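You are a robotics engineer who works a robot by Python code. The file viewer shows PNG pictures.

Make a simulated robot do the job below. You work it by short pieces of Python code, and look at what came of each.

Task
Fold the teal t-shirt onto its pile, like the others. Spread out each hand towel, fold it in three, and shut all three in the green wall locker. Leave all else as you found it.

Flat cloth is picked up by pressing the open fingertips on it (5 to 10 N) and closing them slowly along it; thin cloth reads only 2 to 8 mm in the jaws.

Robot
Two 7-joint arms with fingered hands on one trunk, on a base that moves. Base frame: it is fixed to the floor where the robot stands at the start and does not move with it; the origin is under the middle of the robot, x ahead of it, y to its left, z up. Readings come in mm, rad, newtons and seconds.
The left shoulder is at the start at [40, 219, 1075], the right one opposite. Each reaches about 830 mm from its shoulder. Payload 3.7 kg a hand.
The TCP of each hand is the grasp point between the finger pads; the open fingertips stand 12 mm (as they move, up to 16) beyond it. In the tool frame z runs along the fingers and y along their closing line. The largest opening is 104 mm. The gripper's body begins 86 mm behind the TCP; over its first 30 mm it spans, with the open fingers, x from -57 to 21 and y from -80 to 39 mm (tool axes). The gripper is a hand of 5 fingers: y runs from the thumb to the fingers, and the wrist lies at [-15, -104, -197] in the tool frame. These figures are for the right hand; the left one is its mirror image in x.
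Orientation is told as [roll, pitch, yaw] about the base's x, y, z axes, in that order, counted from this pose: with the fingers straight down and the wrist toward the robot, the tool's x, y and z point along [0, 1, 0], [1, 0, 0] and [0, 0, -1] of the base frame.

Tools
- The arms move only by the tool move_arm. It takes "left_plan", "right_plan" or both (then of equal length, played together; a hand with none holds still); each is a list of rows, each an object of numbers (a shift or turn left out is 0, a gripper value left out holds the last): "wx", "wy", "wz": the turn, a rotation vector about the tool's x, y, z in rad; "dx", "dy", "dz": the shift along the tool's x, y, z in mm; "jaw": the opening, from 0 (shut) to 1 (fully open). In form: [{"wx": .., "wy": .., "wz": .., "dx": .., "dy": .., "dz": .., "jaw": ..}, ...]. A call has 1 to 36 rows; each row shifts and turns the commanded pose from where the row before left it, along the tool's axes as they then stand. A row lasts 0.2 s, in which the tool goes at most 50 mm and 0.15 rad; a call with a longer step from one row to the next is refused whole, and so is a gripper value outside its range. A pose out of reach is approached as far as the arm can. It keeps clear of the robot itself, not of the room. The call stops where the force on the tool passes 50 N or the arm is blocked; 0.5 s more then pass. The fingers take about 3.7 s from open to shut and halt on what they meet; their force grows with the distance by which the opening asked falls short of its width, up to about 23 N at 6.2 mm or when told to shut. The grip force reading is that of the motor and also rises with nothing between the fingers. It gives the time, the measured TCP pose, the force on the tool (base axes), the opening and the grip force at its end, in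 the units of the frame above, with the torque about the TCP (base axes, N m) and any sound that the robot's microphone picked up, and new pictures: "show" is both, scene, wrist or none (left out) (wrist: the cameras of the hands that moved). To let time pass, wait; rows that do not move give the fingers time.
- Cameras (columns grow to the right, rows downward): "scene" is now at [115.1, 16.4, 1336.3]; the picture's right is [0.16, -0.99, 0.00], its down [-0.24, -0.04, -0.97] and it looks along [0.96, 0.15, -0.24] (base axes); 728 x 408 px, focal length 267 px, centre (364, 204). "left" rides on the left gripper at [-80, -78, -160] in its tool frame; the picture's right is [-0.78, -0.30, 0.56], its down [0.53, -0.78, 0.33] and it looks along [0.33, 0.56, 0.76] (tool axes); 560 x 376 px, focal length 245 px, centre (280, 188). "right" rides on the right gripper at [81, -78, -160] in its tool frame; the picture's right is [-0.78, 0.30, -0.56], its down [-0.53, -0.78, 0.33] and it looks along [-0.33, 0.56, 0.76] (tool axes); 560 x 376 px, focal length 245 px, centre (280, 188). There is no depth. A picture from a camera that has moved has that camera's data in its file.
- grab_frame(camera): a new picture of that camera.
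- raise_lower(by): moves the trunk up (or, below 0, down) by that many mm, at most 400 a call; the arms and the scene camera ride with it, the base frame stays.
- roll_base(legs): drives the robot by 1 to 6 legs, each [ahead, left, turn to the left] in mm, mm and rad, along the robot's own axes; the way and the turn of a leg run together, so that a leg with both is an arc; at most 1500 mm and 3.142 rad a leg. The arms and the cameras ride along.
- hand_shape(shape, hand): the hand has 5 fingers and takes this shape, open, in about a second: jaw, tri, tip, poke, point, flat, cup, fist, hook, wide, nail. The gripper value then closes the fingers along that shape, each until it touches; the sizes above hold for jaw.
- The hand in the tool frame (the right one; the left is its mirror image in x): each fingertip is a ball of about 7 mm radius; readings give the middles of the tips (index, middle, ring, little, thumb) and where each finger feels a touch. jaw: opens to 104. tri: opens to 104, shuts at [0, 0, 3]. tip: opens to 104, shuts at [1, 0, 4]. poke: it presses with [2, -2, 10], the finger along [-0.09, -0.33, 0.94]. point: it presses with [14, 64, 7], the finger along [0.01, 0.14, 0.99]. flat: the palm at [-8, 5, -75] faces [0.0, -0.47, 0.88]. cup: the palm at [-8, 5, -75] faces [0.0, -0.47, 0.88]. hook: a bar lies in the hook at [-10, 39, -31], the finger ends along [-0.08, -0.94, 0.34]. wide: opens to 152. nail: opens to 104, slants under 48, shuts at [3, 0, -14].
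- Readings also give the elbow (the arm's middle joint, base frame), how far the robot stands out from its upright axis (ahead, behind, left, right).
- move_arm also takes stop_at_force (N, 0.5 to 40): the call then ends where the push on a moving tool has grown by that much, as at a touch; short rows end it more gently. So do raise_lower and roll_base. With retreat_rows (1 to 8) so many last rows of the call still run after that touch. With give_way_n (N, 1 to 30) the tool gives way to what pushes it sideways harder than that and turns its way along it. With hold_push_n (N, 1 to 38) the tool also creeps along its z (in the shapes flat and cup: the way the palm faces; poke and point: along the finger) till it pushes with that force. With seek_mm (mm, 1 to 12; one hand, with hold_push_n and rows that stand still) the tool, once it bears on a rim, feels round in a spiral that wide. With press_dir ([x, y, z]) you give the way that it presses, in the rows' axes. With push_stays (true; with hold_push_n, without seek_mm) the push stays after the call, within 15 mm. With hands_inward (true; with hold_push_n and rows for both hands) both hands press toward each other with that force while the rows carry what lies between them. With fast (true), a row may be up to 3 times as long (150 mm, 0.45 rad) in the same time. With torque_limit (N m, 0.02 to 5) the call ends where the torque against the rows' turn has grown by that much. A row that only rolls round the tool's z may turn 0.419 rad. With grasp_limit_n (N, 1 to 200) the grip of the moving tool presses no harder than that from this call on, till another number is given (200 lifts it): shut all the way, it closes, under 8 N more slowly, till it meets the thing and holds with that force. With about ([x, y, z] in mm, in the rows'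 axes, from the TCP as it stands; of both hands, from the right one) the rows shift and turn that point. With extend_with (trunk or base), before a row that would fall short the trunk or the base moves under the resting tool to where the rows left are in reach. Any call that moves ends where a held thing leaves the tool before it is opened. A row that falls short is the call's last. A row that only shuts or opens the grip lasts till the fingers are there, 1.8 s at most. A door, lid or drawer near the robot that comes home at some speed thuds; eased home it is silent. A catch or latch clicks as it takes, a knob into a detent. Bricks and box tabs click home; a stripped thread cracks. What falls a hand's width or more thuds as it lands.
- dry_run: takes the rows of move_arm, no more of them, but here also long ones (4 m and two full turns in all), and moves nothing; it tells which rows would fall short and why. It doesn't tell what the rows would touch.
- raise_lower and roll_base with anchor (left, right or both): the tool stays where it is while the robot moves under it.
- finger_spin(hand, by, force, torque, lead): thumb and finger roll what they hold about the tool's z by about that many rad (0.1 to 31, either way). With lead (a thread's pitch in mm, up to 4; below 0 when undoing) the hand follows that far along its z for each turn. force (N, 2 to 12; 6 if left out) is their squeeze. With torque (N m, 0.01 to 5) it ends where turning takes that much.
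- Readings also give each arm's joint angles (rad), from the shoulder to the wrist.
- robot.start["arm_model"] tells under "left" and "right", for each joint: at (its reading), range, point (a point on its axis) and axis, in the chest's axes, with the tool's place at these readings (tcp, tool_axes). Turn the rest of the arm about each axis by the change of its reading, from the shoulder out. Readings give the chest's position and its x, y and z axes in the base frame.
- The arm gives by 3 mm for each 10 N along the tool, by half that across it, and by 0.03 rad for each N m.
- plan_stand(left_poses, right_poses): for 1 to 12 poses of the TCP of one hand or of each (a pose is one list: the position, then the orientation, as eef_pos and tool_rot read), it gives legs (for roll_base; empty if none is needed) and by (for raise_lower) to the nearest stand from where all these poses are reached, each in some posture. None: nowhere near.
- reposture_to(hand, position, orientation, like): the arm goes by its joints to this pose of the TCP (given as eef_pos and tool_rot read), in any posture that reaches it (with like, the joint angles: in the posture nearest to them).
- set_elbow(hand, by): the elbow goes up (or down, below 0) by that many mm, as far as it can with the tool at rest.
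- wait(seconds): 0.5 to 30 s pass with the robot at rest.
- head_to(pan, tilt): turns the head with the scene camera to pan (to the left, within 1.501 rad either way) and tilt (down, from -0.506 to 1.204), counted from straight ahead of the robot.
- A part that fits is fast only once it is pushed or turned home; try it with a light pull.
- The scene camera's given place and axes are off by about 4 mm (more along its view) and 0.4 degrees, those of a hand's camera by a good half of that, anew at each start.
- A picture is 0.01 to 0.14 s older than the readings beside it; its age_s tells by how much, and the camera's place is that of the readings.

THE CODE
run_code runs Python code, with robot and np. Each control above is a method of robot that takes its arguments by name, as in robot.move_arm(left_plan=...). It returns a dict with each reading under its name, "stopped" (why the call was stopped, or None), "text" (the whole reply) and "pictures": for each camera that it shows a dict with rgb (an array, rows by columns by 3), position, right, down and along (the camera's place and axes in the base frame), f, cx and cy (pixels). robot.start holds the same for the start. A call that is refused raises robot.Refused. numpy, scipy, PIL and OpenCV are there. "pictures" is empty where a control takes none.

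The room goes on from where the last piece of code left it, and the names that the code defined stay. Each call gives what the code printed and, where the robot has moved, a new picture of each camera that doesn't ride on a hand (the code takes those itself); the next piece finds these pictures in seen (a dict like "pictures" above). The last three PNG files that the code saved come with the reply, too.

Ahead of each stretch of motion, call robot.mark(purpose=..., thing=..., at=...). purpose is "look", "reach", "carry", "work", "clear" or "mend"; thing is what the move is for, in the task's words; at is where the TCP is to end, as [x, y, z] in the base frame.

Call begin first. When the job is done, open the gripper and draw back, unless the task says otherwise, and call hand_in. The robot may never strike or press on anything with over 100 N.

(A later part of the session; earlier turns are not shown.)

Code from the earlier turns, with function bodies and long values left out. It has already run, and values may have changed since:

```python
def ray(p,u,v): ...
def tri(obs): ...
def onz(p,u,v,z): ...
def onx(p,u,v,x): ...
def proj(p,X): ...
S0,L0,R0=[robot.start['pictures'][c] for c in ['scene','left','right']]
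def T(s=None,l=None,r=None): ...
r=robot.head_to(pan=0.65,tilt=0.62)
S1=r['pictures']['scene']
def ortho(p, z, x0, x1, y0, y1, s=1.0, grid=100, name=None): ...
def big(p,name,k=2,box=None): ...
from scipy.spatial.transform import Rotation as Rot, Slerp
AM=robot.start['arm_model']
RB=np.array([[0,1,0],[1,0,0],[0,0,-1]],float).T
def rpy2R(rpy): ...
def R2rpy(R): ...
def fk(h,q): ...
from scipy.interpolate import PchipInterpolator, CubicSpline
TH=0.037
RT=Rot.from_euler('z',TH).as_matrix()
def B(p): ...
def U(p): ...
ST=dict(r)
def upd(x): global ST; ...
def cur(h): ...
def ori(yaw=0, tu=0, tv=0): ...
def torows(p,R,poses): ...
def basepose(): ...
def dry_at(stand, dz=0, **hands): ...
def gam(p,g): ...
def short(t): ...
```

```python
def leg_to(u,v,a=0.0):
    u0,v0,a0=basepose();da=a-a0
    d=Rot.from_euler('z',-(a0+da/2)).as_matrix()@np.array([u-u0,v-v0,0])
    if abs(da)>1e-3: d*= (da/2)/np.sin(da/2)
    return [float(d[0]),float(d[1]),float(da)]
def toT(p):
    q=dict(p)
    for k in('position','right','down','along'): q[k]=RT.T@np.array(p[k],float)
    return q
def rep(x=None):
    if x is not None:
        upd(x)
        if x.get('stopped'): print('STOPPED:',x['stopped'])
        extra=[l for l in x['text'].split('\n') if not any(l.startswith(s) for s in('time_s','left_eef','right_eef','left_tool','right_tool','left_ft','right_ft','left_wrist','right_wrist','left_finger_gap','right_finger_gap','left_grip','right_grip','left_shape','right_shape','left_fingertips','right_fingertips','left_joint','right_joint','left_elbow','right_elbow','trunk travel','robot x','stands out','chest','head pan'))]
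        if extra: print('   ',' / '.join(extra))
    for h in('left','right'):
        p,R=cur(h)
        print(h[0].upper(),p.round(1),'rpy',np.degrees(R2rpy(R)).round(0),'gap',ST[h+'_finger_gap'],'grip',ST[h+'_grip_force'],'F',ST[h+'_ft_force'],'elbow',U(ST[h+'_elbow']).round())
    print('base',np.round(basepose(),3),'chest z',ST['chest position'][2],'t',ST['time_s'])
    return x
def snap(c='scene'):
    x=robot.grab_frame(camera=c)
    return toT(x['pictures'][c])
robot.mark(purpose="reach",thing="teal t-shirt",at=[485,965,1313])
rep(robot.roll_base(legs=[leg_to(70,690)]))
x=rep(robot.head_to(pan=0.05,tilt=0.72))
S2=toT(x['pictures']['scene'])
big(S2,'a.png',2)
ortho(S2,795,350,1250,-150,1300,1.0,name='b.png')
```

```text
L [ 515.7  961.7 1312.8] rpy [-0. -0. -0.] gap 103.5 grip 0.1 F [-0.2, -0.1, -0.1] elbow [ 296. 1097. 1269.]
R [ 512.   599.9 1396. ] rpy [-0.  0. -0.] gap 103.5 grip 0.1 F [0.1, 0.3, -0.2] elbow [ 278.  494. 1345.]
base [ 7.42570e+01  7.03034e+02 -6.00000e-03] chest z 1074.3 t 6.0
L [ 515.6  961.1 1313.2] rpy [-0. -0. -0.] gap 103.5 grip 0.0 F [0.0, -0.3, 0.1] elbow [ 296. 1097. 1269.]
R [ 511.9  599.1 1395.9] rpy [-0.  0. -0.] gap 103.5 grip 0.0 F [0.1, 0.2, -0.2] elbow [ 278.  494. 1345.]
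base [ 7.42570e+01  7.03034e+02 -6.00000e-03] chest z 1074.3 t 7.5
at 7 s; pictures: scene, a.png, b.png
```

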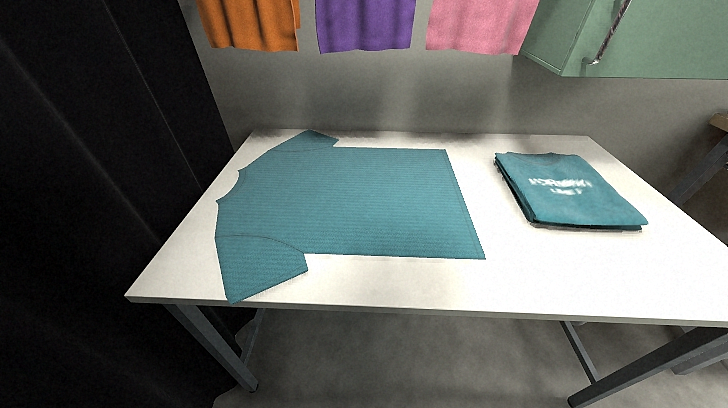

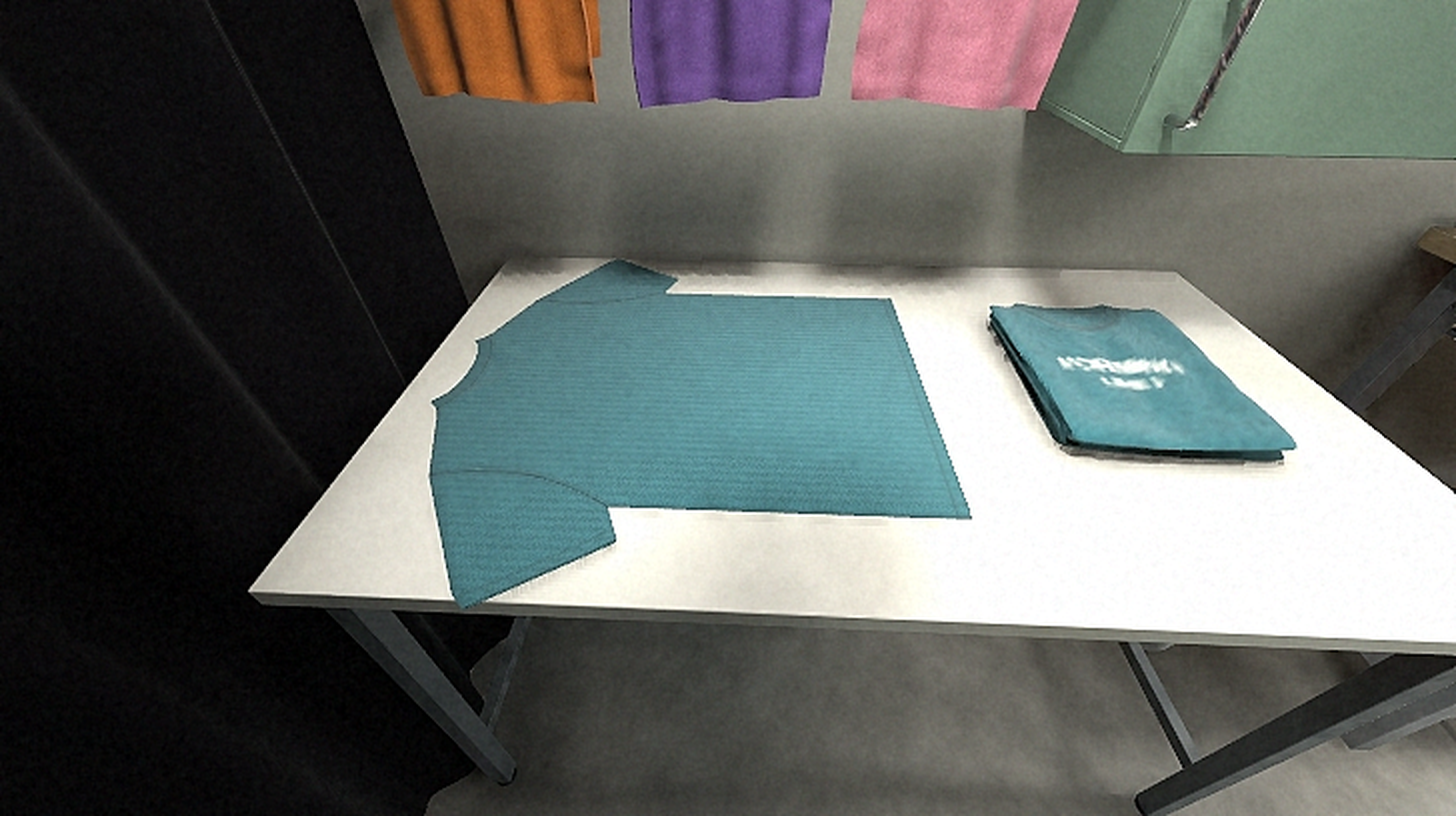

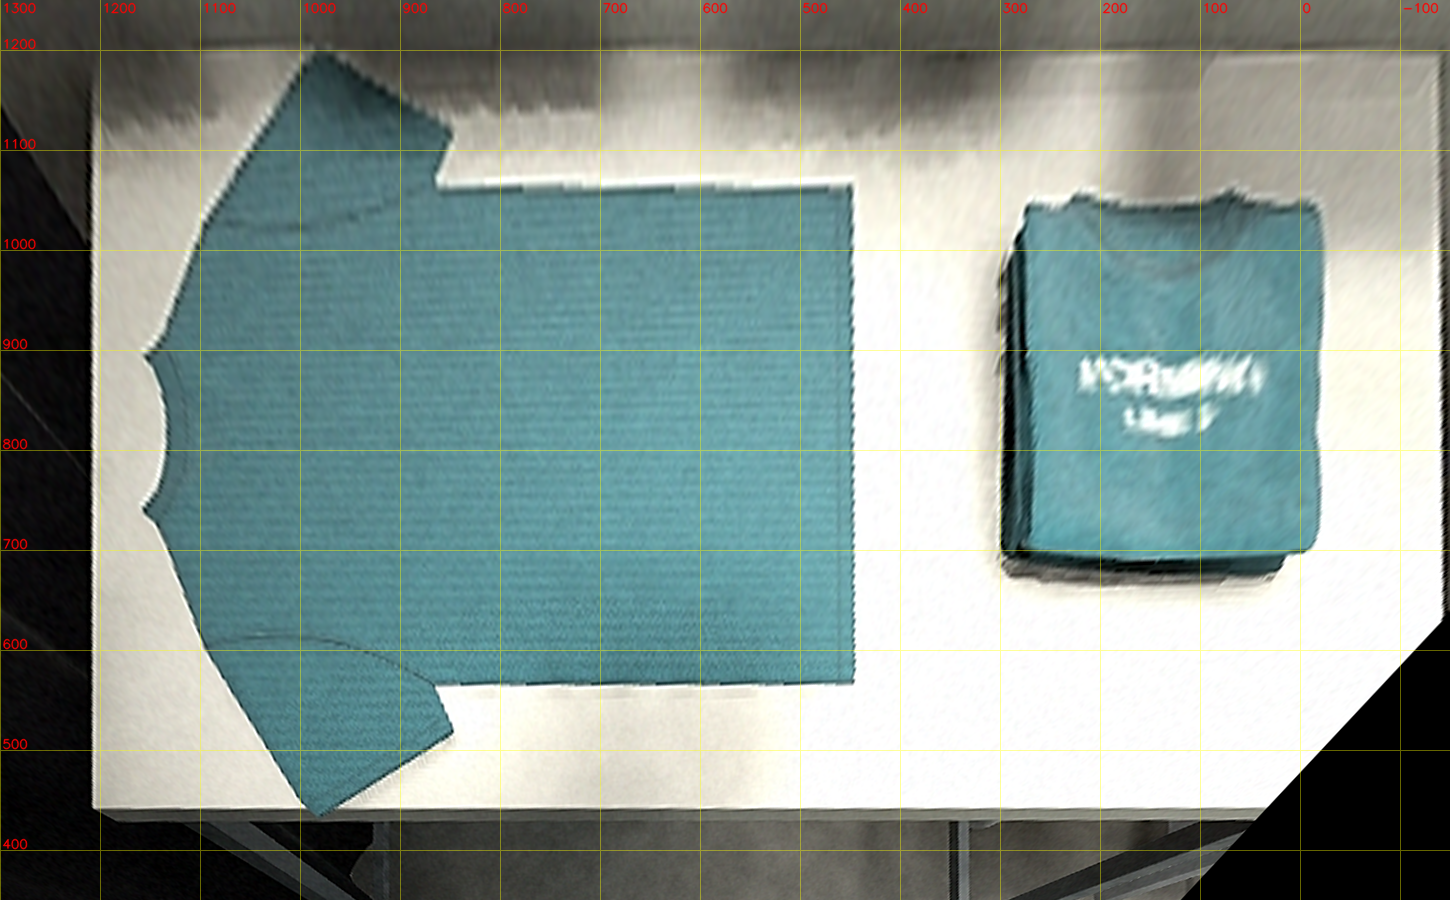

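```python
JAW={'left':1.0,'right':1.0}
def plan(step=40,rot=0.12,nmin=1,ease=True,**hands):
    # hands: h=[(pos,R,jaw),...] with equal key counts; returns smooth synchronised poses
    ks={}
    for h,keys in hands.items():
        p,R=cur(h);j=JAW[h];L=[(p,R,j)]
        for k in keys:
            k=tuple(k)+(None,)*(3-len(k))
            p=np.array(k[0],float) if k[0] is not None else p
            R=k[1] if k[1] is not None else R
            j=k[2] if k[2] is not None else j
            L.append((p,R,j))
        ks[h]=L
    n=len(next(iter(ks.values())))
    seg=[]
    for i in range(1,n):
        seg.append(max(max(np.linalg.norm(L[i][0]-L[i-1][0])/step,Rot.from_matrix(L[i-1][1].T@L[i][1]).magnitude()/rot,0.3) for L in ks.values()))
    t=np.r_[0,np.cumsum(seg)]
    N=max(nmin,int(np.ceil(t[-1]*(1.12 if ease else 1))))
    while True:
        s=np.arange(1,N+1)/N
        if ease and N>3:
            w=np.minimum(1,np.minimum(np.arange(1,N+1)/2.0,np.arange(N,0,-1)/2.5));s=np.cumsum(w)/w.sum()
        tt=np.clip(s*t[-1],0,t[-1]);out={};ok=True
        for h,L in ks.items():
            P=PchipInterpolator(t,np.array([k[0] for k in L]))(tt)
            Q=Slerp(t,Rot.from_matrix([k[1] for k in L]))(tt).as_matrix()
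            J=np.interp(tt,t,[k[2] for k in L])
            out[h]=list(zip(P,Q,J))
            for r_ in torows(L[0][0],L[0][1],out[h]):
                if np.linalg.norm([r_['dx'],r_['dy'],r_['dz']])>49 or np.linalg.norm([r_['wx'],r_['wy'],r_['wz']])>0.148: ok=False
        if ok: return out
        N+=1
def run(out,dry=False,check=True,**kw):
    rows={h+'_plan':torows(*cur(h),ps) for h,ps in out.items()}
    N=len(next(iter(rows.values())))
    if dry or check:
        k=int(np.ceil(N/36))
        sub={h+'_plan':torows(*cur(h),ps[(N-1)%k::k]) for h,ps in out.items()}
        t=robot.dry_run(**sub)['text']
        if dry or 'every row is in reach' not in t:
            print(N,'rows; DRY:',short(t))
            if not dry: raise RuntimeError('not in reach')
            return
    k=int(np.ceil(N/36));sz=int(np.ceil(N/k))
    for i in range(0,N,sz):
        x=robot.move_arm(**{a:b[i:i+sz] for a,b in rows.items()},**kw);upd(x)
        for h,ps in out.items(): JAW[h]=float(ps[min(i+sz,N)-1][2])
        if x['stopped']: break
    return rep(x)
def go(step=40,rot=0.12,dry=False,check=True,opt={},nmin=1,ease=True,**hands):
    return run(plan(step,rot,nmin,ease,**hands),dry,check,**opt)
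def mark(purpose,thing,p): robot.mark(purpose=purpose,thing=thing,at=[float(a) for a in B(p)])
mark('reach','teal t-shirt',[480,970,822])
go(step=45,rot=0.13,left=[([480,970,930],ori(-90),0.58),([480,970,824],None,0.56)],right=[([583,495,930],ori(90),0.58),([583,495,824],None,0.56)])
print(ST['left_fingertips'],ST['right_fingertips'])
big(snap('left'),'a.png',2);big(snap('right'),'b.png',2);big(snap(),'c.png',2)
```

```text
STOPPED: stopped in row 7 (left hand): the arm was blocked (forearm on something outside); the commanded pose is now the measured one
    left joints allow a turn about the tool's z of: [1.222, -2.094] / right joints allow a turn about the tool's z of: [1.92, -1.047] / the left forearm leant on something, up to 23 N / stops so far: 1 / stopped in row 7 (left hand): the arm was blocked (forearm on something outside); the commanded pose is now the measured one
L [ 496.2  964.5 1214.7] rpy [  0.  -0. -29.] gap 73.5 grip 12.8 F [0.4, -0.2, 0.4] elbow [ 270. 1171. 1199.]
R [ 548.4  544.7 1256.6] rpy [-0. -0. 29.] gap 73.5 grip 13.1 F [0.1, -0.1, -0.1] elbow [ 331.  326. 1242.]
base [ 7.42570e+01  7.03034e+02 -6.00000e-03] chest z 1074.5 t 9.1
[[-6.4, 42.7, 4.8], [11.6, 46.0, 4.3], [26.9, 49.5, -0.6], [43.2, 49.4, -15.1], [-0.2, -37.5, 3.9]] [[5.5, 42.6, 4.5], [-11.6, 46.8, 4.0], [-27.2, 49.0, -0.6], [-42.3, 49.9, -15.1], [0.2, -37.0, 3.4]]
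at 9 s; pictures: scene, a.png, b.png, c.png
```

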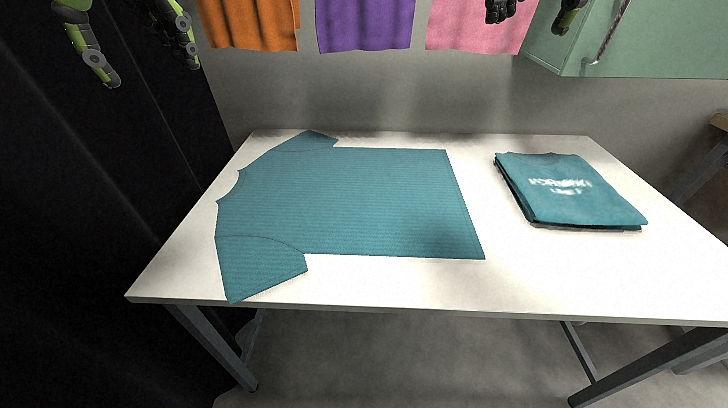

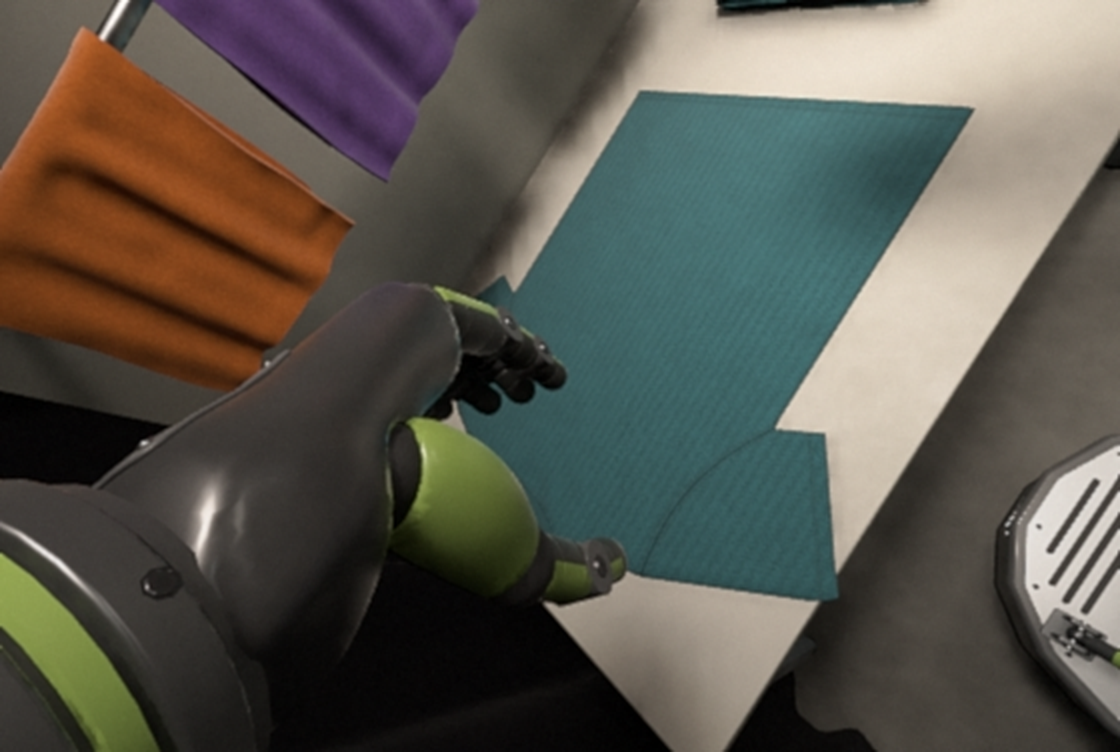

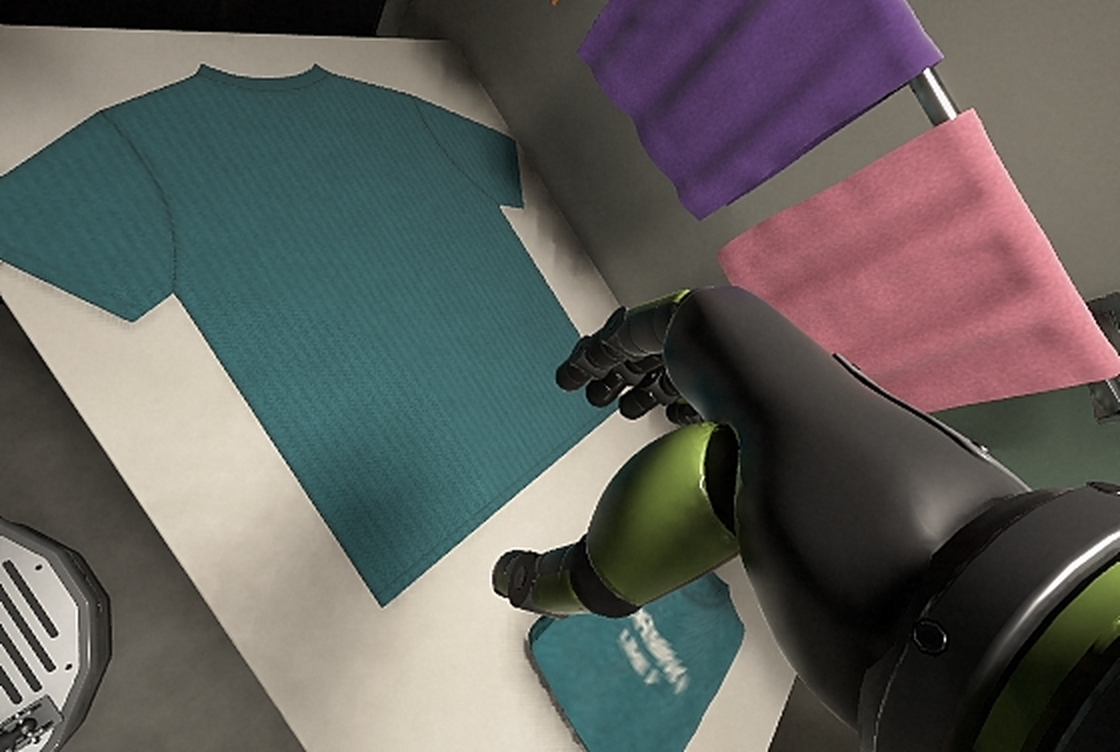

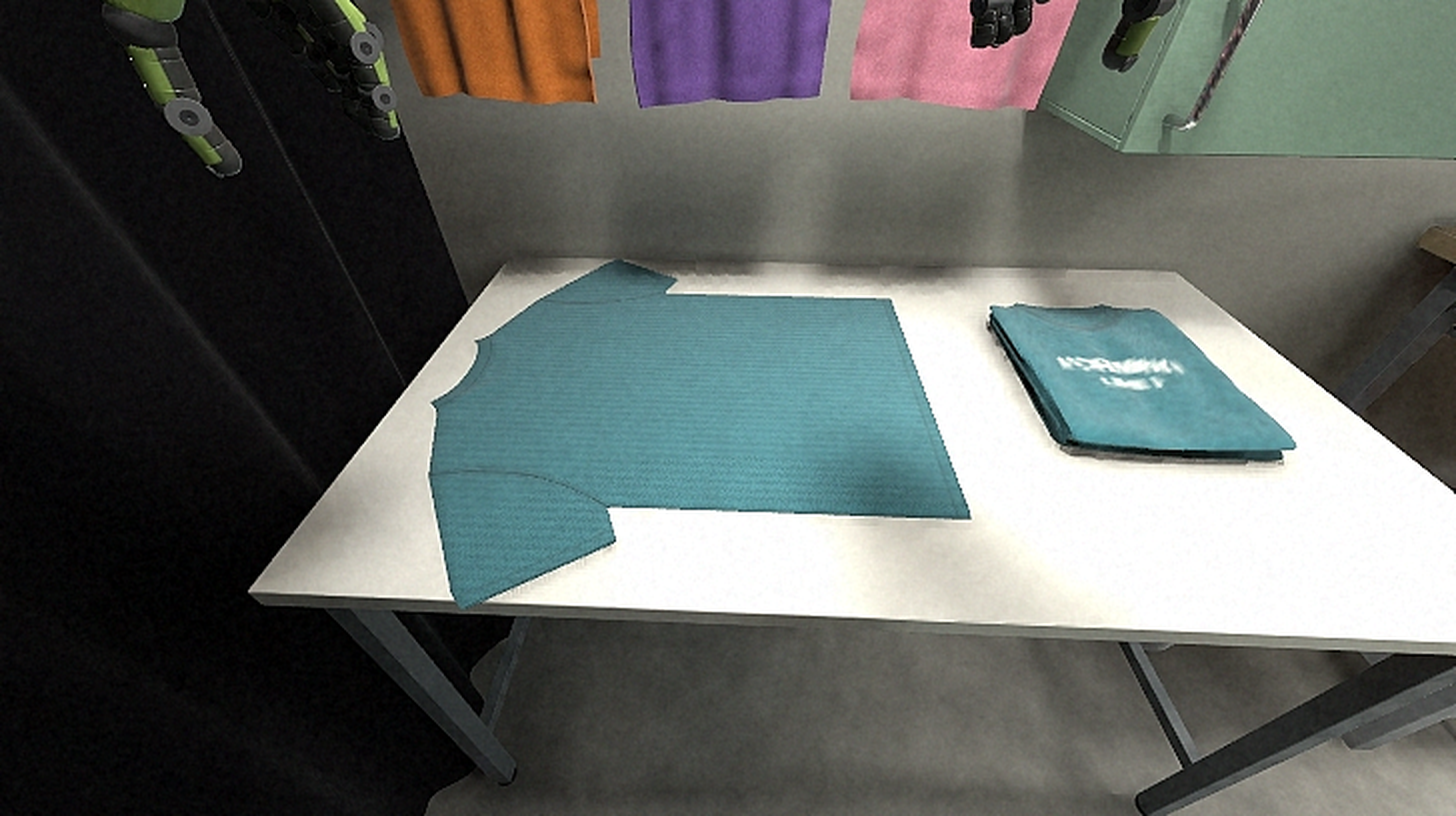

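```python
print(ST['stands out'],ST['left_joint angles'],ST['right_joint angles'])
def chestT(stand=None,dz=0):
    u,v,a=stand if stand is not None else basepose()
    A=Rot.from_euler('z',a).as_matrix()
    return np.array([u,v,ST['chest position'][2]+dz])+A@np.array([1.2,1.7,0]),A
def jac(h,q):
    m=AM[h];R=np.eye(3);t=np.zeros(3);pts=[];ax=[]
    for i in range(7):
        a=np.array(m['axis'][i]);a=a/np.linalg.norm(a);p=np.array(m['point'][i])
        pts.append(R@p+t);ax.append(R@a)
        Ri=Rot.from_rotvec(a*(q[i]-m['at'][i])).as_matrix()
        t=R@(p-Ri@p)+t;R=R@Ri
    P=R@np.array(m['tcp'])+t;Q=R@np.array(m['tool_axes']).T
    J=np.array([np.r_[np.cross(a,P-p)/300,a] for a,p in zip(ax,pts)]).T
    return P,Q,np.array(pts),J
def track(h,poses,q0=None,stand=None,dz=0):
    c,A=chestT(stand,dz);q=np.array(q0 if q0 is not None else ST[h+'_joint angles'],float)
    lo,hi=np.array(AM[h]['range']).T;out=[]
    for k in poses:
        p=A.T@(np.array(k[0])-c);R=A.T@k[1]
        for it in range(25):
            P,Q,pts,J=jac(h,q)
            e=np.r_[(p-P)/300,Rot.from_matrix(R@Q.T).as_rotvec()]
            if np.linalg.norm(e)<2e-3: break
            W=np.ones(7)
            for _ in range(2):
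                Jw=J*W;dq=W*(Jw.T@np.linalg.solve(Jw@Jw.T+1e-3*np.eye(6),e))
                W[((q+dq>hi)&(dq>0))|((q+dq<lo)&(dq<0))]=1e-3
            q=np.clip(q+dq*min(1,0.3/np.abs(dq).max()),lo,hi)
        out.append((q.copy(),pts@A.T+c,np.linalg.norm(e)))
    return out
def elbow_max_v(h,p,R,stand=None,dz=0):
    c,A=chestT(stand,dz);s=c+A@np.array([38.6,218 if h=='left' else -220,0])
    w=np.array(p)+R@np.array([15 if h=='left' else -15,-104,-197]);d=np.linalg.norm(w-s);n=(w-s)/d
    a=(318**2-294**2+d*d)/(2*d);r=np.sqrt(max(318**2-a*a,0))
    return s[1]+a*n[1]+r*np.sqrt(1-n[1]**2)
def interp(p0,R0_,keys,n=8):
    o=[]
    for k in keys:
        sl=Slerp([0,1],Rot.from_matrix([R0_,k[1]]))
        for t in np.arange(1,n+1)/n: o.append((p0+(np.array(k[0],float)-p0)*t,sl(t).as_matrix()))
        p0=np.array(k[0],float);R0_=k[1]
    return o
for h,p0 in (('left',[515.6,961.1,1313.2]),('right',[511.9,599.1,1395.9])):
    tr=track(h,interp(np.array(p0),ori(0),[cur(h)]),q0=robot.start[h+'_joint angles'])
    print(h,tr[-1][0].round(2),tr[-1][1][3].round(),'measured',U(ST[h+'_elbow']).round(),'worst',elbow_max_v(h,*cur(h)).round())
yw=90
Lk=[([480,970,930],ori(-yw)),([478,968,807],ori(-yw)),([290,968,850],ori(-yw)),([480,968,990],ori(-yw)),([680,968,820],ori(-yw))]
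for bv in (703,620,590):
    ps=interp(*cur('left'),Lk,4)
    tr=track('left',ps,stand=(80,bv,0))
    print(bv,[int(t[1][3][1]) for t in tr],[int(elbow_max_v('left',*p,stand=(80,bv,0))) for p in ps],round(max(t[2] for t in tr),3))
```

```text
[550.0, 390.0, 540.0, 450.0] [2.224, 0.965, -1.281, 1.564, 1.854, -1.737, 0.258] [2.196, 0.574, -1.211, 1.264, 1.719, -1.747, 0.314]
left [ 2.09  0.94 -1.1   1.57  1.78 -1.82  0.28] [ 287. 1167. 1185.] measured [ 270. 1171. 1199.] worst 1174.0
right [ 2.14  0.56 -1.12  1.26  1.66 -1.8   0.32] [ 341.  331. 1234.] measured [ 331.  326. 1242.] worst 647.0
703 [1198, 1212, 1217, 1215, 1217, 1217, 1216, 1215, 1229, 1237, 1240, 1235, 1240, 1237, 1227, 1209, 1192, 1168, 1130, 1062] [1200, 1213, 1218, 1216, 1217, 1217, 1217, 1215, 1229, 1238, 1240, 1235, 1240, 1238, 1228, 1211, 1195, 1170, 1133, 1065] 0.001
620 [1130, 1141, 1144, 1143, 1144, 1144, 1144, 1143, 1153, 1157, 1154, 1142, 1153, 1157, 1152, 1138, 1122, 1097, 1055, 972] [1132, 1142, 1145, 1143, 1144, 1144, 1144, 1143, 1153, 1157, 1154, 1142, 1153, 1157, 1153, 1139, 1124, 1099, 1057, 960] 0.034
590 [1103, 1113, 1116, 1115, 1115, 1116, 1115, 1114, 1124, 1127, 1123, 1110, 1122, 1127, 1123, 1110, 1094, 1068, 1020, 975] [1104, 1114, 1116, 1115, 1116, 1116, 1116, 1115, 1124, 1127, 1123, 1110, 1122, 1127, 1124, 1111, 1096, 1070, 1023, 945] 0.078
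at 9 s; pictures: none, as the robot has not moved
```

```python
def swivel_range(h,p,R,stand=None,dz=0,q0=None,margin=0.04):
    tr=track(h,interp(*cur(h),[(p,R)],6),q0=q0,stand=stand,dz=dz)
    q,pts,e=tr[-1]
    if e>0.01: return None
    c,A=chestT(stand,dz);lo,hi=np.array(AM[h]['range']).T;res=[]
    pl=A.T@(np.array(p)-c);Rl=A.T@R
    for sg in (1,-1):
        qq=q.copy();nprev=None;last=(qq.copy(),pts[3])
        for it in range(90):
            P,Q,pp,J=jac(h,qq);n=np.linalg.svd(J)[2][-1]
            if nprev is None: n=n*np.sign(n[2])*sg
            elif n@nprev<0: n=-n
            nprev=n;qq=qq+0.05*n
            for _ in range(2):
                P,Q,pp,J=jac(h,qq);qq=qq+np.linalg.pinv(J)@np.r_[(pl-P)/300,Rot.from_matrix(Rl@Q.T).as_rotvec()]
            bad=((qq>hi-margin)&(n>0))|((qq<lo+margin)&(n<0))
            if bad.any(): break
            last=(qq.copy(),A@pp[3]+c)
        res.append((last[1].round(),'j%s'%(np.where(bad)[0]+1)))
    return res
for yw in (90,60,45,0):
    for k in ([478,968,807],[290,968,850],[480,968,990],[670,968,820]):
        print(yw,k,swivel_range('left',np.array(k,float),ori(-yw),stand=(74,703,0)))
```

```text
90 [478, 968, 807] [(array([ 246., 1102.,  849.]), 'j[6]'), (array([ 265., 1194., 1143.]), 'j[3]')]
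90 [290, 968, 850] [(array([ 143., 1171., 1271.]), 'j[5]'), (array([  64., 1214.,  959.]), 'j[3]')]
90 [480, 968, 990] [(array([ 305., 1159.,  981.]), 'j[6]'), (array([ 226., 1187., 1211.]), 'j[3]')]
90 [670, 968, 820] [(array([ 430.,  930., 1047.]), 'j[]'), (array([ 401., 1059., 1088.]), 'j[5]')]
60 [478, 968, 807] [(array([ 224., 1049.,  805.]), 'j[6]'), (array([ 220., 1218., 1126.]), 'j[3]')]
60 [290, 968, 850] None
60 [480, 968, 990] [(array([ 295., 1149.,  946.]), 'j[6]'), (array([ 187., 1213., 1182.]), 'j[3]')]
60 [670, 968, 820] [(array([ 420.,  862., 1017.]), 'j[]'), (array([ 366., 1107., 1136.]), 'j[5]')]
45 [478, 968, 807] [(array([ 215., 1023.,  791.]), 'j[6]'), (array([ 206., 1224., 1118.]), 'j[3]')]
45 [290, 968, 850] None
45 [480, 968, 990] [(array([ 292., 1149.,  940.]), 'j[6]'), (array([ 175., 1219., 1173.]), 'j[3]')]
45 [670, 968, 820] [(array([410., 836., 999.]), 'j[]'), (array([ 355., 1113., 1156.]), 'j[3]')]
0 [478, 968, 807] [(array([235., 826., 798.]), 'j[2]'), (array([ 238., 1210., 1132.]), 'j[3]')]
0 [290, 968, 850] None
0 [480, 968, 990] [(array([ 282., 1178.,  989.]), 'j[6]'), (array([ 183., 1203., 1208.]), 'j[3]')]
0 [670, 968, 820] [(array([353., 827., 889.]), 'j[2]'), (array([ 352., 1107., 1176.]), 'j[3]')]
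at 9 s; pictures: none, as the robot has not moved
```

```python
def test(stand,dz=0,**hands):
    s=short(dry_at(stand,dz,**hands))
    w=''
    if 'left' in hands:
        ps=interp(*cur('left'),hands['left'],4)[3:]
        w=int(max(elbow_max_v('left',*p,stand=stand,dz=dz) for p in ps))
    print(stand,dz,'worst elbow',w,s[:200])
yw=90
Lk=[([480,970,930],ori(-yw)),([478,968,807],ori(-yw)),([290,968,850],ori(-yw)),([480,968,990],ori(-yw)),([676,968,820],ori(-yw))]
Rk=[([582,500,900],ori(yw)),([582,500,807],ori(yw)),([390,523,840],ori(yw)),([480,523,900],ori(yw)),([576,523,820],ori(yw))]
for st in ((120,610,0),(140,600,0),(100,610,-0.15),(120,600,-0.15)):
    test(st,0,left=Lk,right=Rk)
for st in ((230,620,-0.3),(250,610,-0.2),(250,610,-0.3),(280,610,-0.15)):
    tu=30
    Lk2=[([700,968,900],ori(-yw,tu)),([950,968,850],ori(-yw,tu)),([950,968,807],ori(-yw,tu)),([750,968,990],ori(-yw,tu)),([552,968,820],ori(-yw,tu))]
    Rk2=[([700,500,900],ori(yw,tu)),([850,500,850],ori(yw,tu)),([850,500,807],ori(yw,tu)),([750,523,900],ori(yw,tu)),([655,523,820],ori(yw,tu))]
    test(st,0,left=Lk2,right=Rk2)
```

```text
(120, 610, 0) 0 worst elbow 1147 every row is in reach
(140, 600, 0) 0 worst elbow 1137 every row is in reach
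(100, 610, -0.15) 0 worst elbow 1139 every row is in reach
(120, 600, -0.15) 0 worst elbow 1129 every row is in reach
(230, 620, -0.3) 0 worst elbow 1136 every row is in reach
(250, 610, -0.2) 0 worst elbow 1135 every row is in reach
(250, 610, -0.3) 0 worst elbow 1125 every row is in reach
(280, 610, -0.15) 0 worst elbow 1138 every row is in reach
at 9 s; pictures: scene
```

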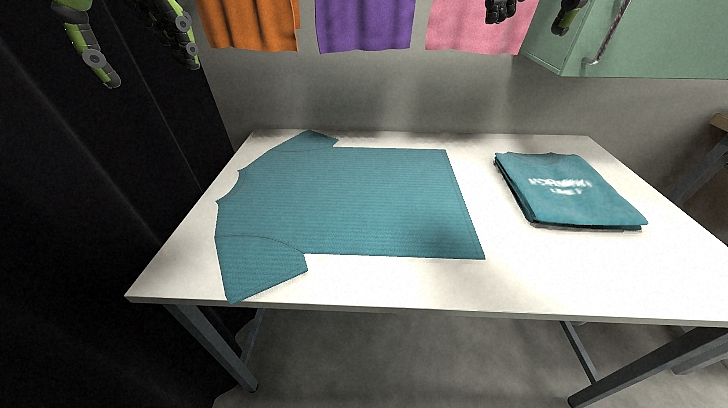

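```python
_run=run
def run(out,dry=False,check=True,**kw):
    if 'left' in out and check:
        w=max(elbow_max_v('left',p,R) for p,R,j in out['left'])
        if w>1155:
            pr=max(t[1][3][1] for t in track('left',out['left']))
            print('elbow worst',round(w),'predicted',round(pr))
            if pr>1145 and not dry: raise RuntimeError('elbow near curtain')
    return _run(out,dry,check,**kw)
mark('mend','teal t-shirt',[544,864,1215])
rep(robot.roll_base(legs=[leg_to(122,603)]))
JAW['left']=JAW['right']=0.7
mark('reach','teal t-shirt',[480,970,824])
go(step=45,rot=0.13,left=[([480,970,930],ori(-90),0.58),([480,970,824],None,0.56)],right=[([583,495,930],ori(90),0.58),([583,495,824],None,0.56)])
print(ST['left_fingertips'],ST['right_fingertips'],ST['stands out'])
big(snap('left'),'a.png',2);big(snap('right'),'b.png',2);big(snap(),'c.png',2)
```

```text
stops so far: 1
L [ 542.5  868.7 1214.4] rpy [  0.   0. -29.] gap 81.1 grip 0.1 F [-0.1, -0.3, 0.1] elbow [ 313. 1073. 1199.]
R [ 598.3  449.3 1256.4] rpy [-0. -0. 30.] gap 80.2 grip 0.1 F [0.1, -0.2, 0.1] elbow [ 382.  229. 1243.]
base [ 1.23229e+02  5.98651e+02 -3.00000e-03] chest z 1074.6 t 11.3
    left joints allow a turn about the tool's z of: [2.269, -3.491] / right joints allow a turn about the tool's z of: [3.316, -2.443] / stops so far: 1
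L [479.3 969.  825.4] rpy [ -0.  -0. -90.] gap 58.9 grip 0.0 F [-0.2, -0.4, 0.4] elbow [ 210. 1137. 1067.]
R [582.  494.9 825.1] rpy [-0.  0. 90.] gap 59.3 grip 0.1 F [0.3, -0.1, -0.2] elbow [ 392.  180. 1000.]
base [ 1.23033e+02  5.98759e+02 -3.00000e-03] chest z 1075.0 t 14.8
[[-5.9, 37.6, 3.3], [10.5, 35.9, 4.0], [26.6, 37.8, -0.3], [42.9, 38.7, -12.3], [0.4, -36.8, 3.7]] [[6.1, 35.2, 3.6], [-10.3, 37.1, 4.0], [-27.7, 36.9, -0.6], [-43.2, 39.3, -12.2], [1.0, -37.1, 2.7]] [530.0, 390.0, 590.0, 500.0]
at 15 s; pictures: scene, a.png, b.png, c.png
```

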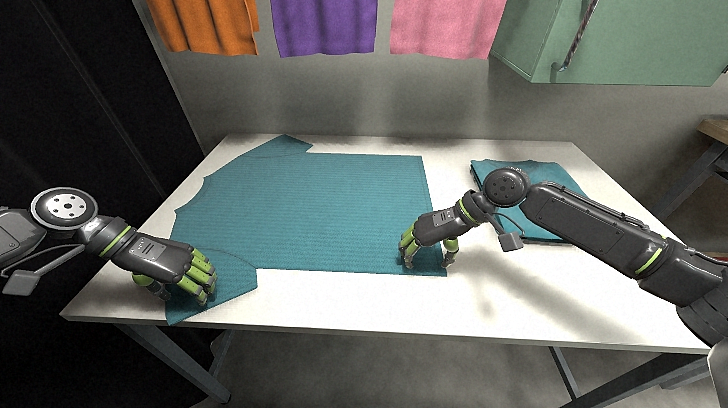

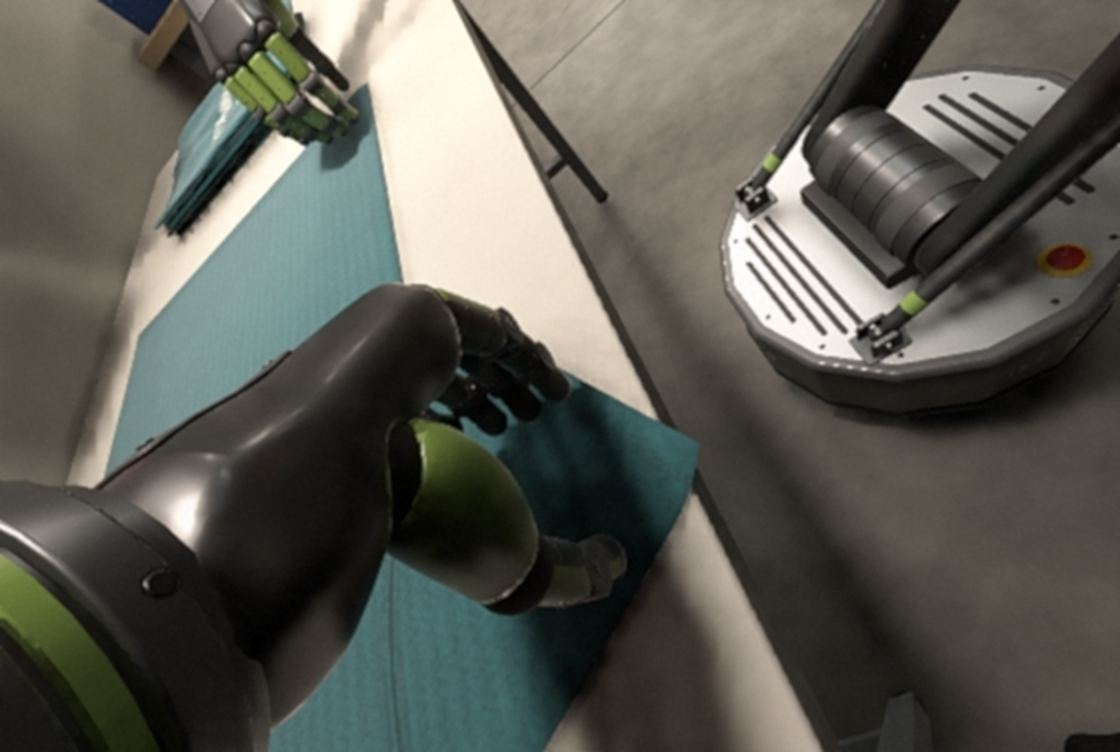

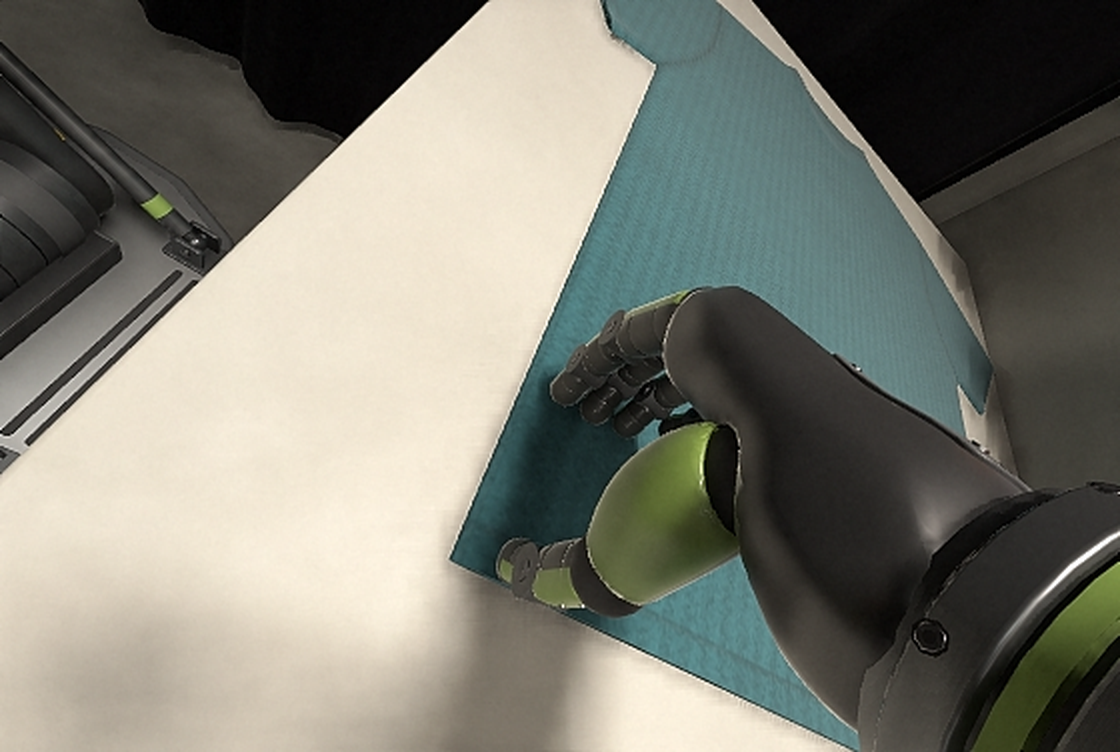

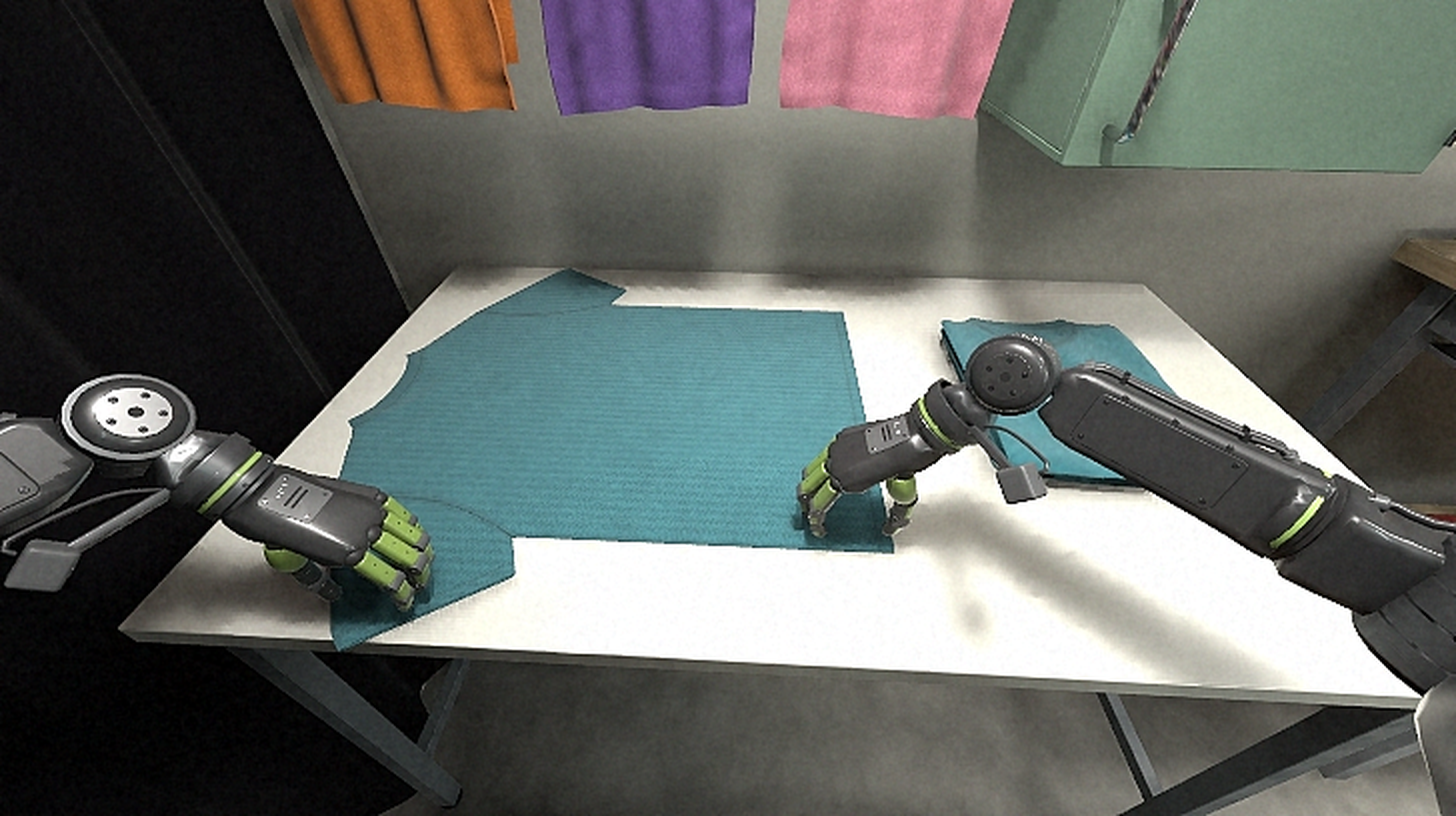

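```python
def pinch(hands,force=7,wait=8,n=14,slide={},pdir=None,tail=3):
    rows={}
    for h in hands:
        j0=JAW[h];s=slide.get(h,0.0)
        rows[h+'_plan']=[dict(jaw=j0)]*wait+[dict(jaw=float(j0*(1-(i+1)/n)),dy=float(s/n)) for i in range(n)]+[dict(jaw=0.0)]*tail
    kw={} if pdir is None else dict(press_dir=[float(a) for a in pdir])
    x=robot.move_arm(**rows,hold_push_n=force,**kw)
    for h in hands: JAW[h]=0.0
    return rep(x)
mark('reach','teal t-shirt',[480,970,806])
x=pinch(['left','right'],wait=10,slide={'right':26})
print(ST['left_fingertips'],ST['right_fingertips'])
big(snap('left'),'a.png',2);big(snap('right'),'b.png',2);big(snap(),'c.png',2)
```

```text
left_mean force: [1.4, -0.57, 7.25] / right_mean force: [0.42, -1.76, 8.16] / left joints allow a turn about the tool's z of: [2.269, -3.491] / right joints allow a turn about the tool's z of: [3.316, -2.443] / stops so far: 1
L [480.1 968.5 814. ] rpy [  0.  -0. -90.] gap 10.6 grip 23.2 F [1.1, -0.7, 7.3] elbow [ 212. 1137. 1064.]
R [582.2 520.9 814.4] rpy [-0. -0. 90.] gap 7.0 grip 22.9 F [1.1, -1.3, 7.9] elbow [403. 195. 992.]
base [ 1.23133e+02  5.98755e+02 -3.00000e-03] chest z 1075.0 t 20.7
[[-6.8, 12.8, 3.4], [11.1, 12.9, 2.9], [27.0, 9.6, 1.0], [43.5, 11.5, -11.8], [-2.7, -1.3, -0.6]] [[6.7, 11.0, 5.1], [-12.0, 10.5, 2.9], [-27.7, 6.5, 0.2], [-42.3, 8.1, -12.4], [2.6, -1.8, -0.8]]
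at 21 s; pictures: scene, a.png, b.png, c.png
```

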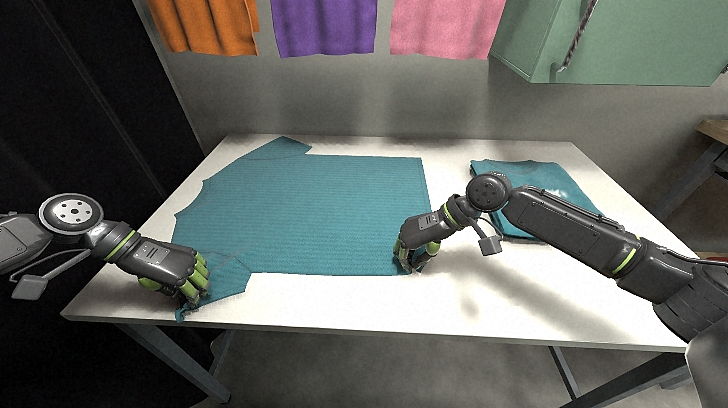

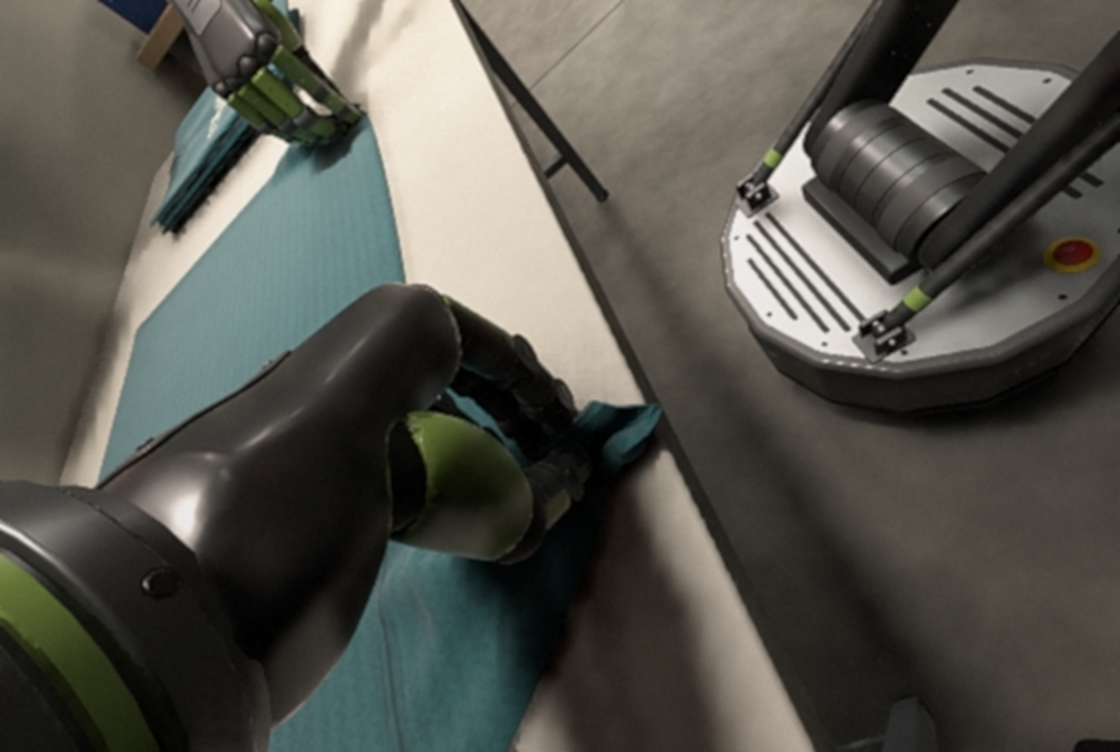

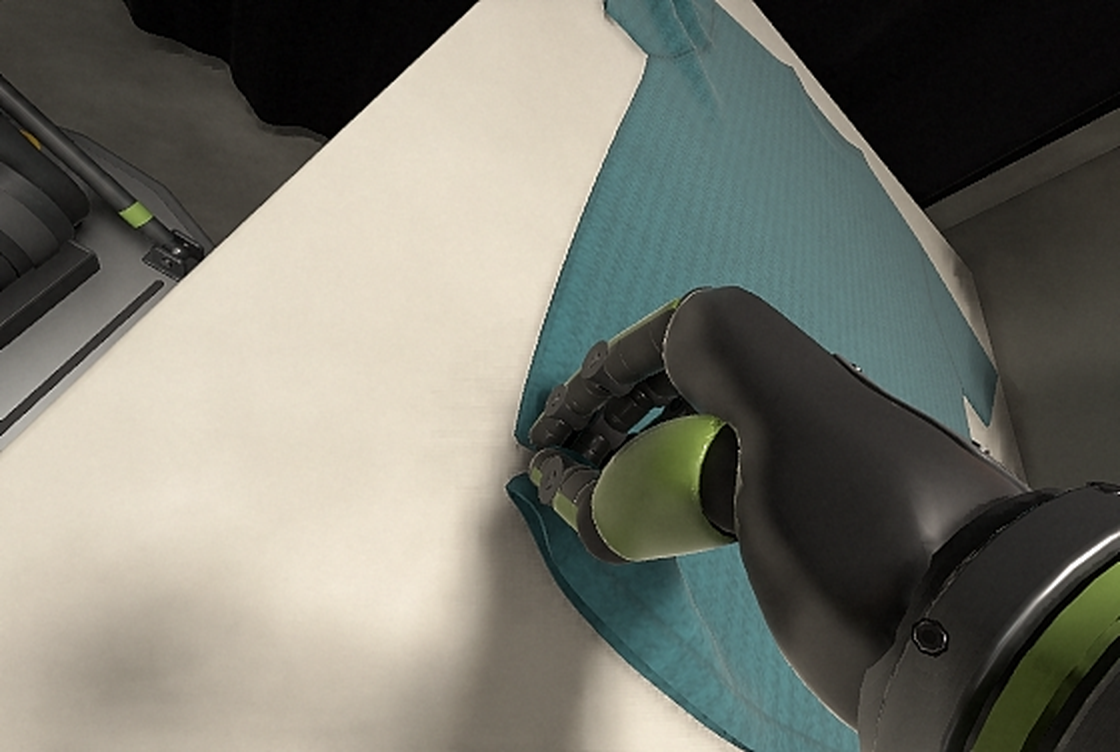

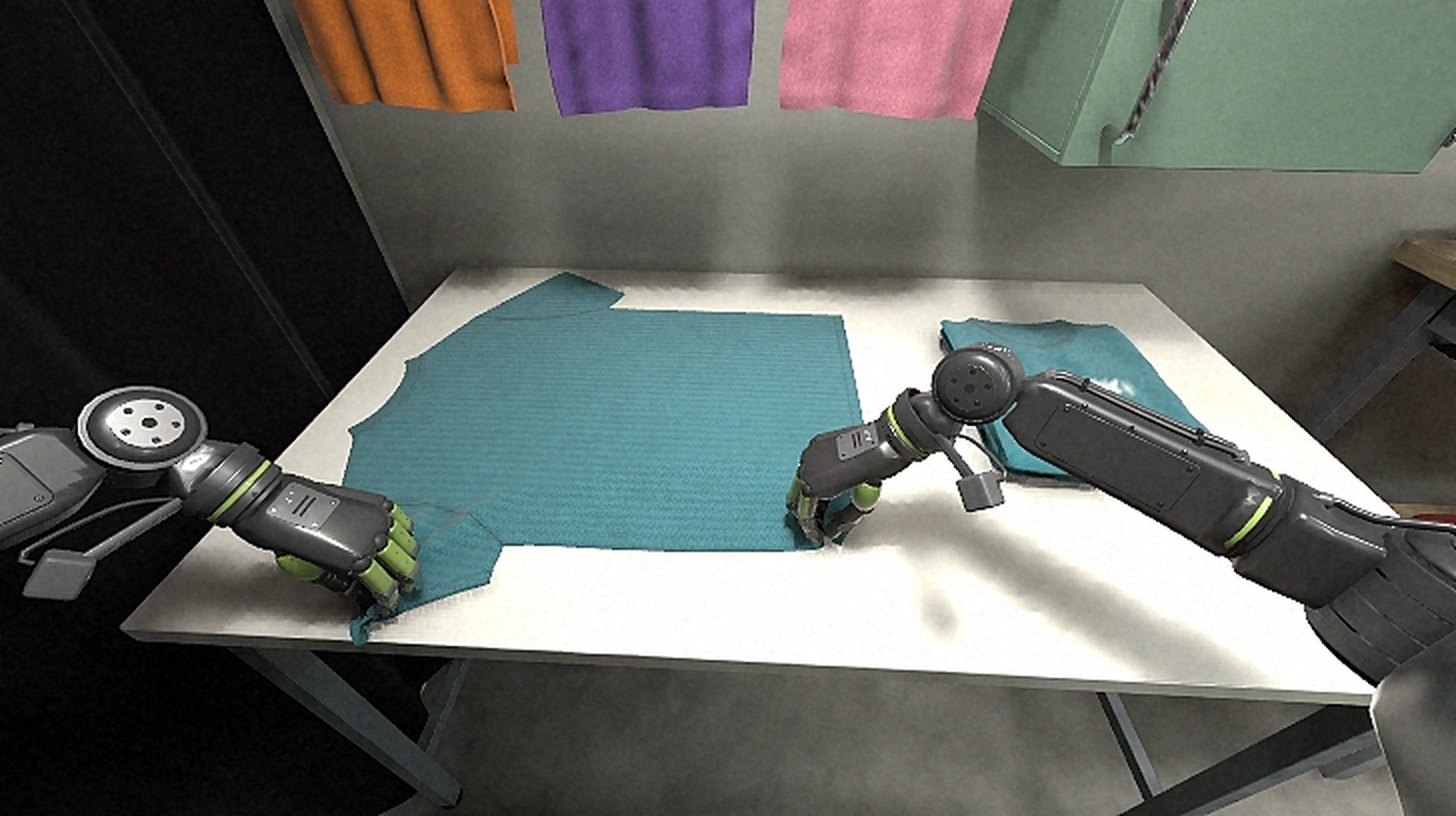

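```python
ZT=800
mark('work','teal t-shirt',[305,965,860])
go(step=22,left=[([470,967,838],None),([310,965,862],None)],right=[([572,522,836],None),([412,523,848],None)])
P=snap();ortho(P,803,250,1250,-50,1300,1.0,name='b.png');big(P,'c.png',2)
```

```text
left joints allow a turn about the tool's z of: [1.745, -0.873] / right joints allow a turn about the tool's z of: [0.349, -3.491] / stops so far: 1
L [309.1 966.4 859.5] rpy [  0.  -0. -90.] gap 7.6 grip 22.7 F [0.3, -0.9, 0.2] elbow [  37. 1115. 1098.]
R [411.3 522.8 843.6] rpy [-0.  0. 90.] gap 5.1 grip 22.9 F [0.5, 0.0, -0.7] elbow [ 348.  137. 1006.]
base [ 1.23133e+02  5.98755e+02 -3.00000e-03] chest z 1074.5 t 24.1
at 24 s; pictures: scene, b.png, c.png
```

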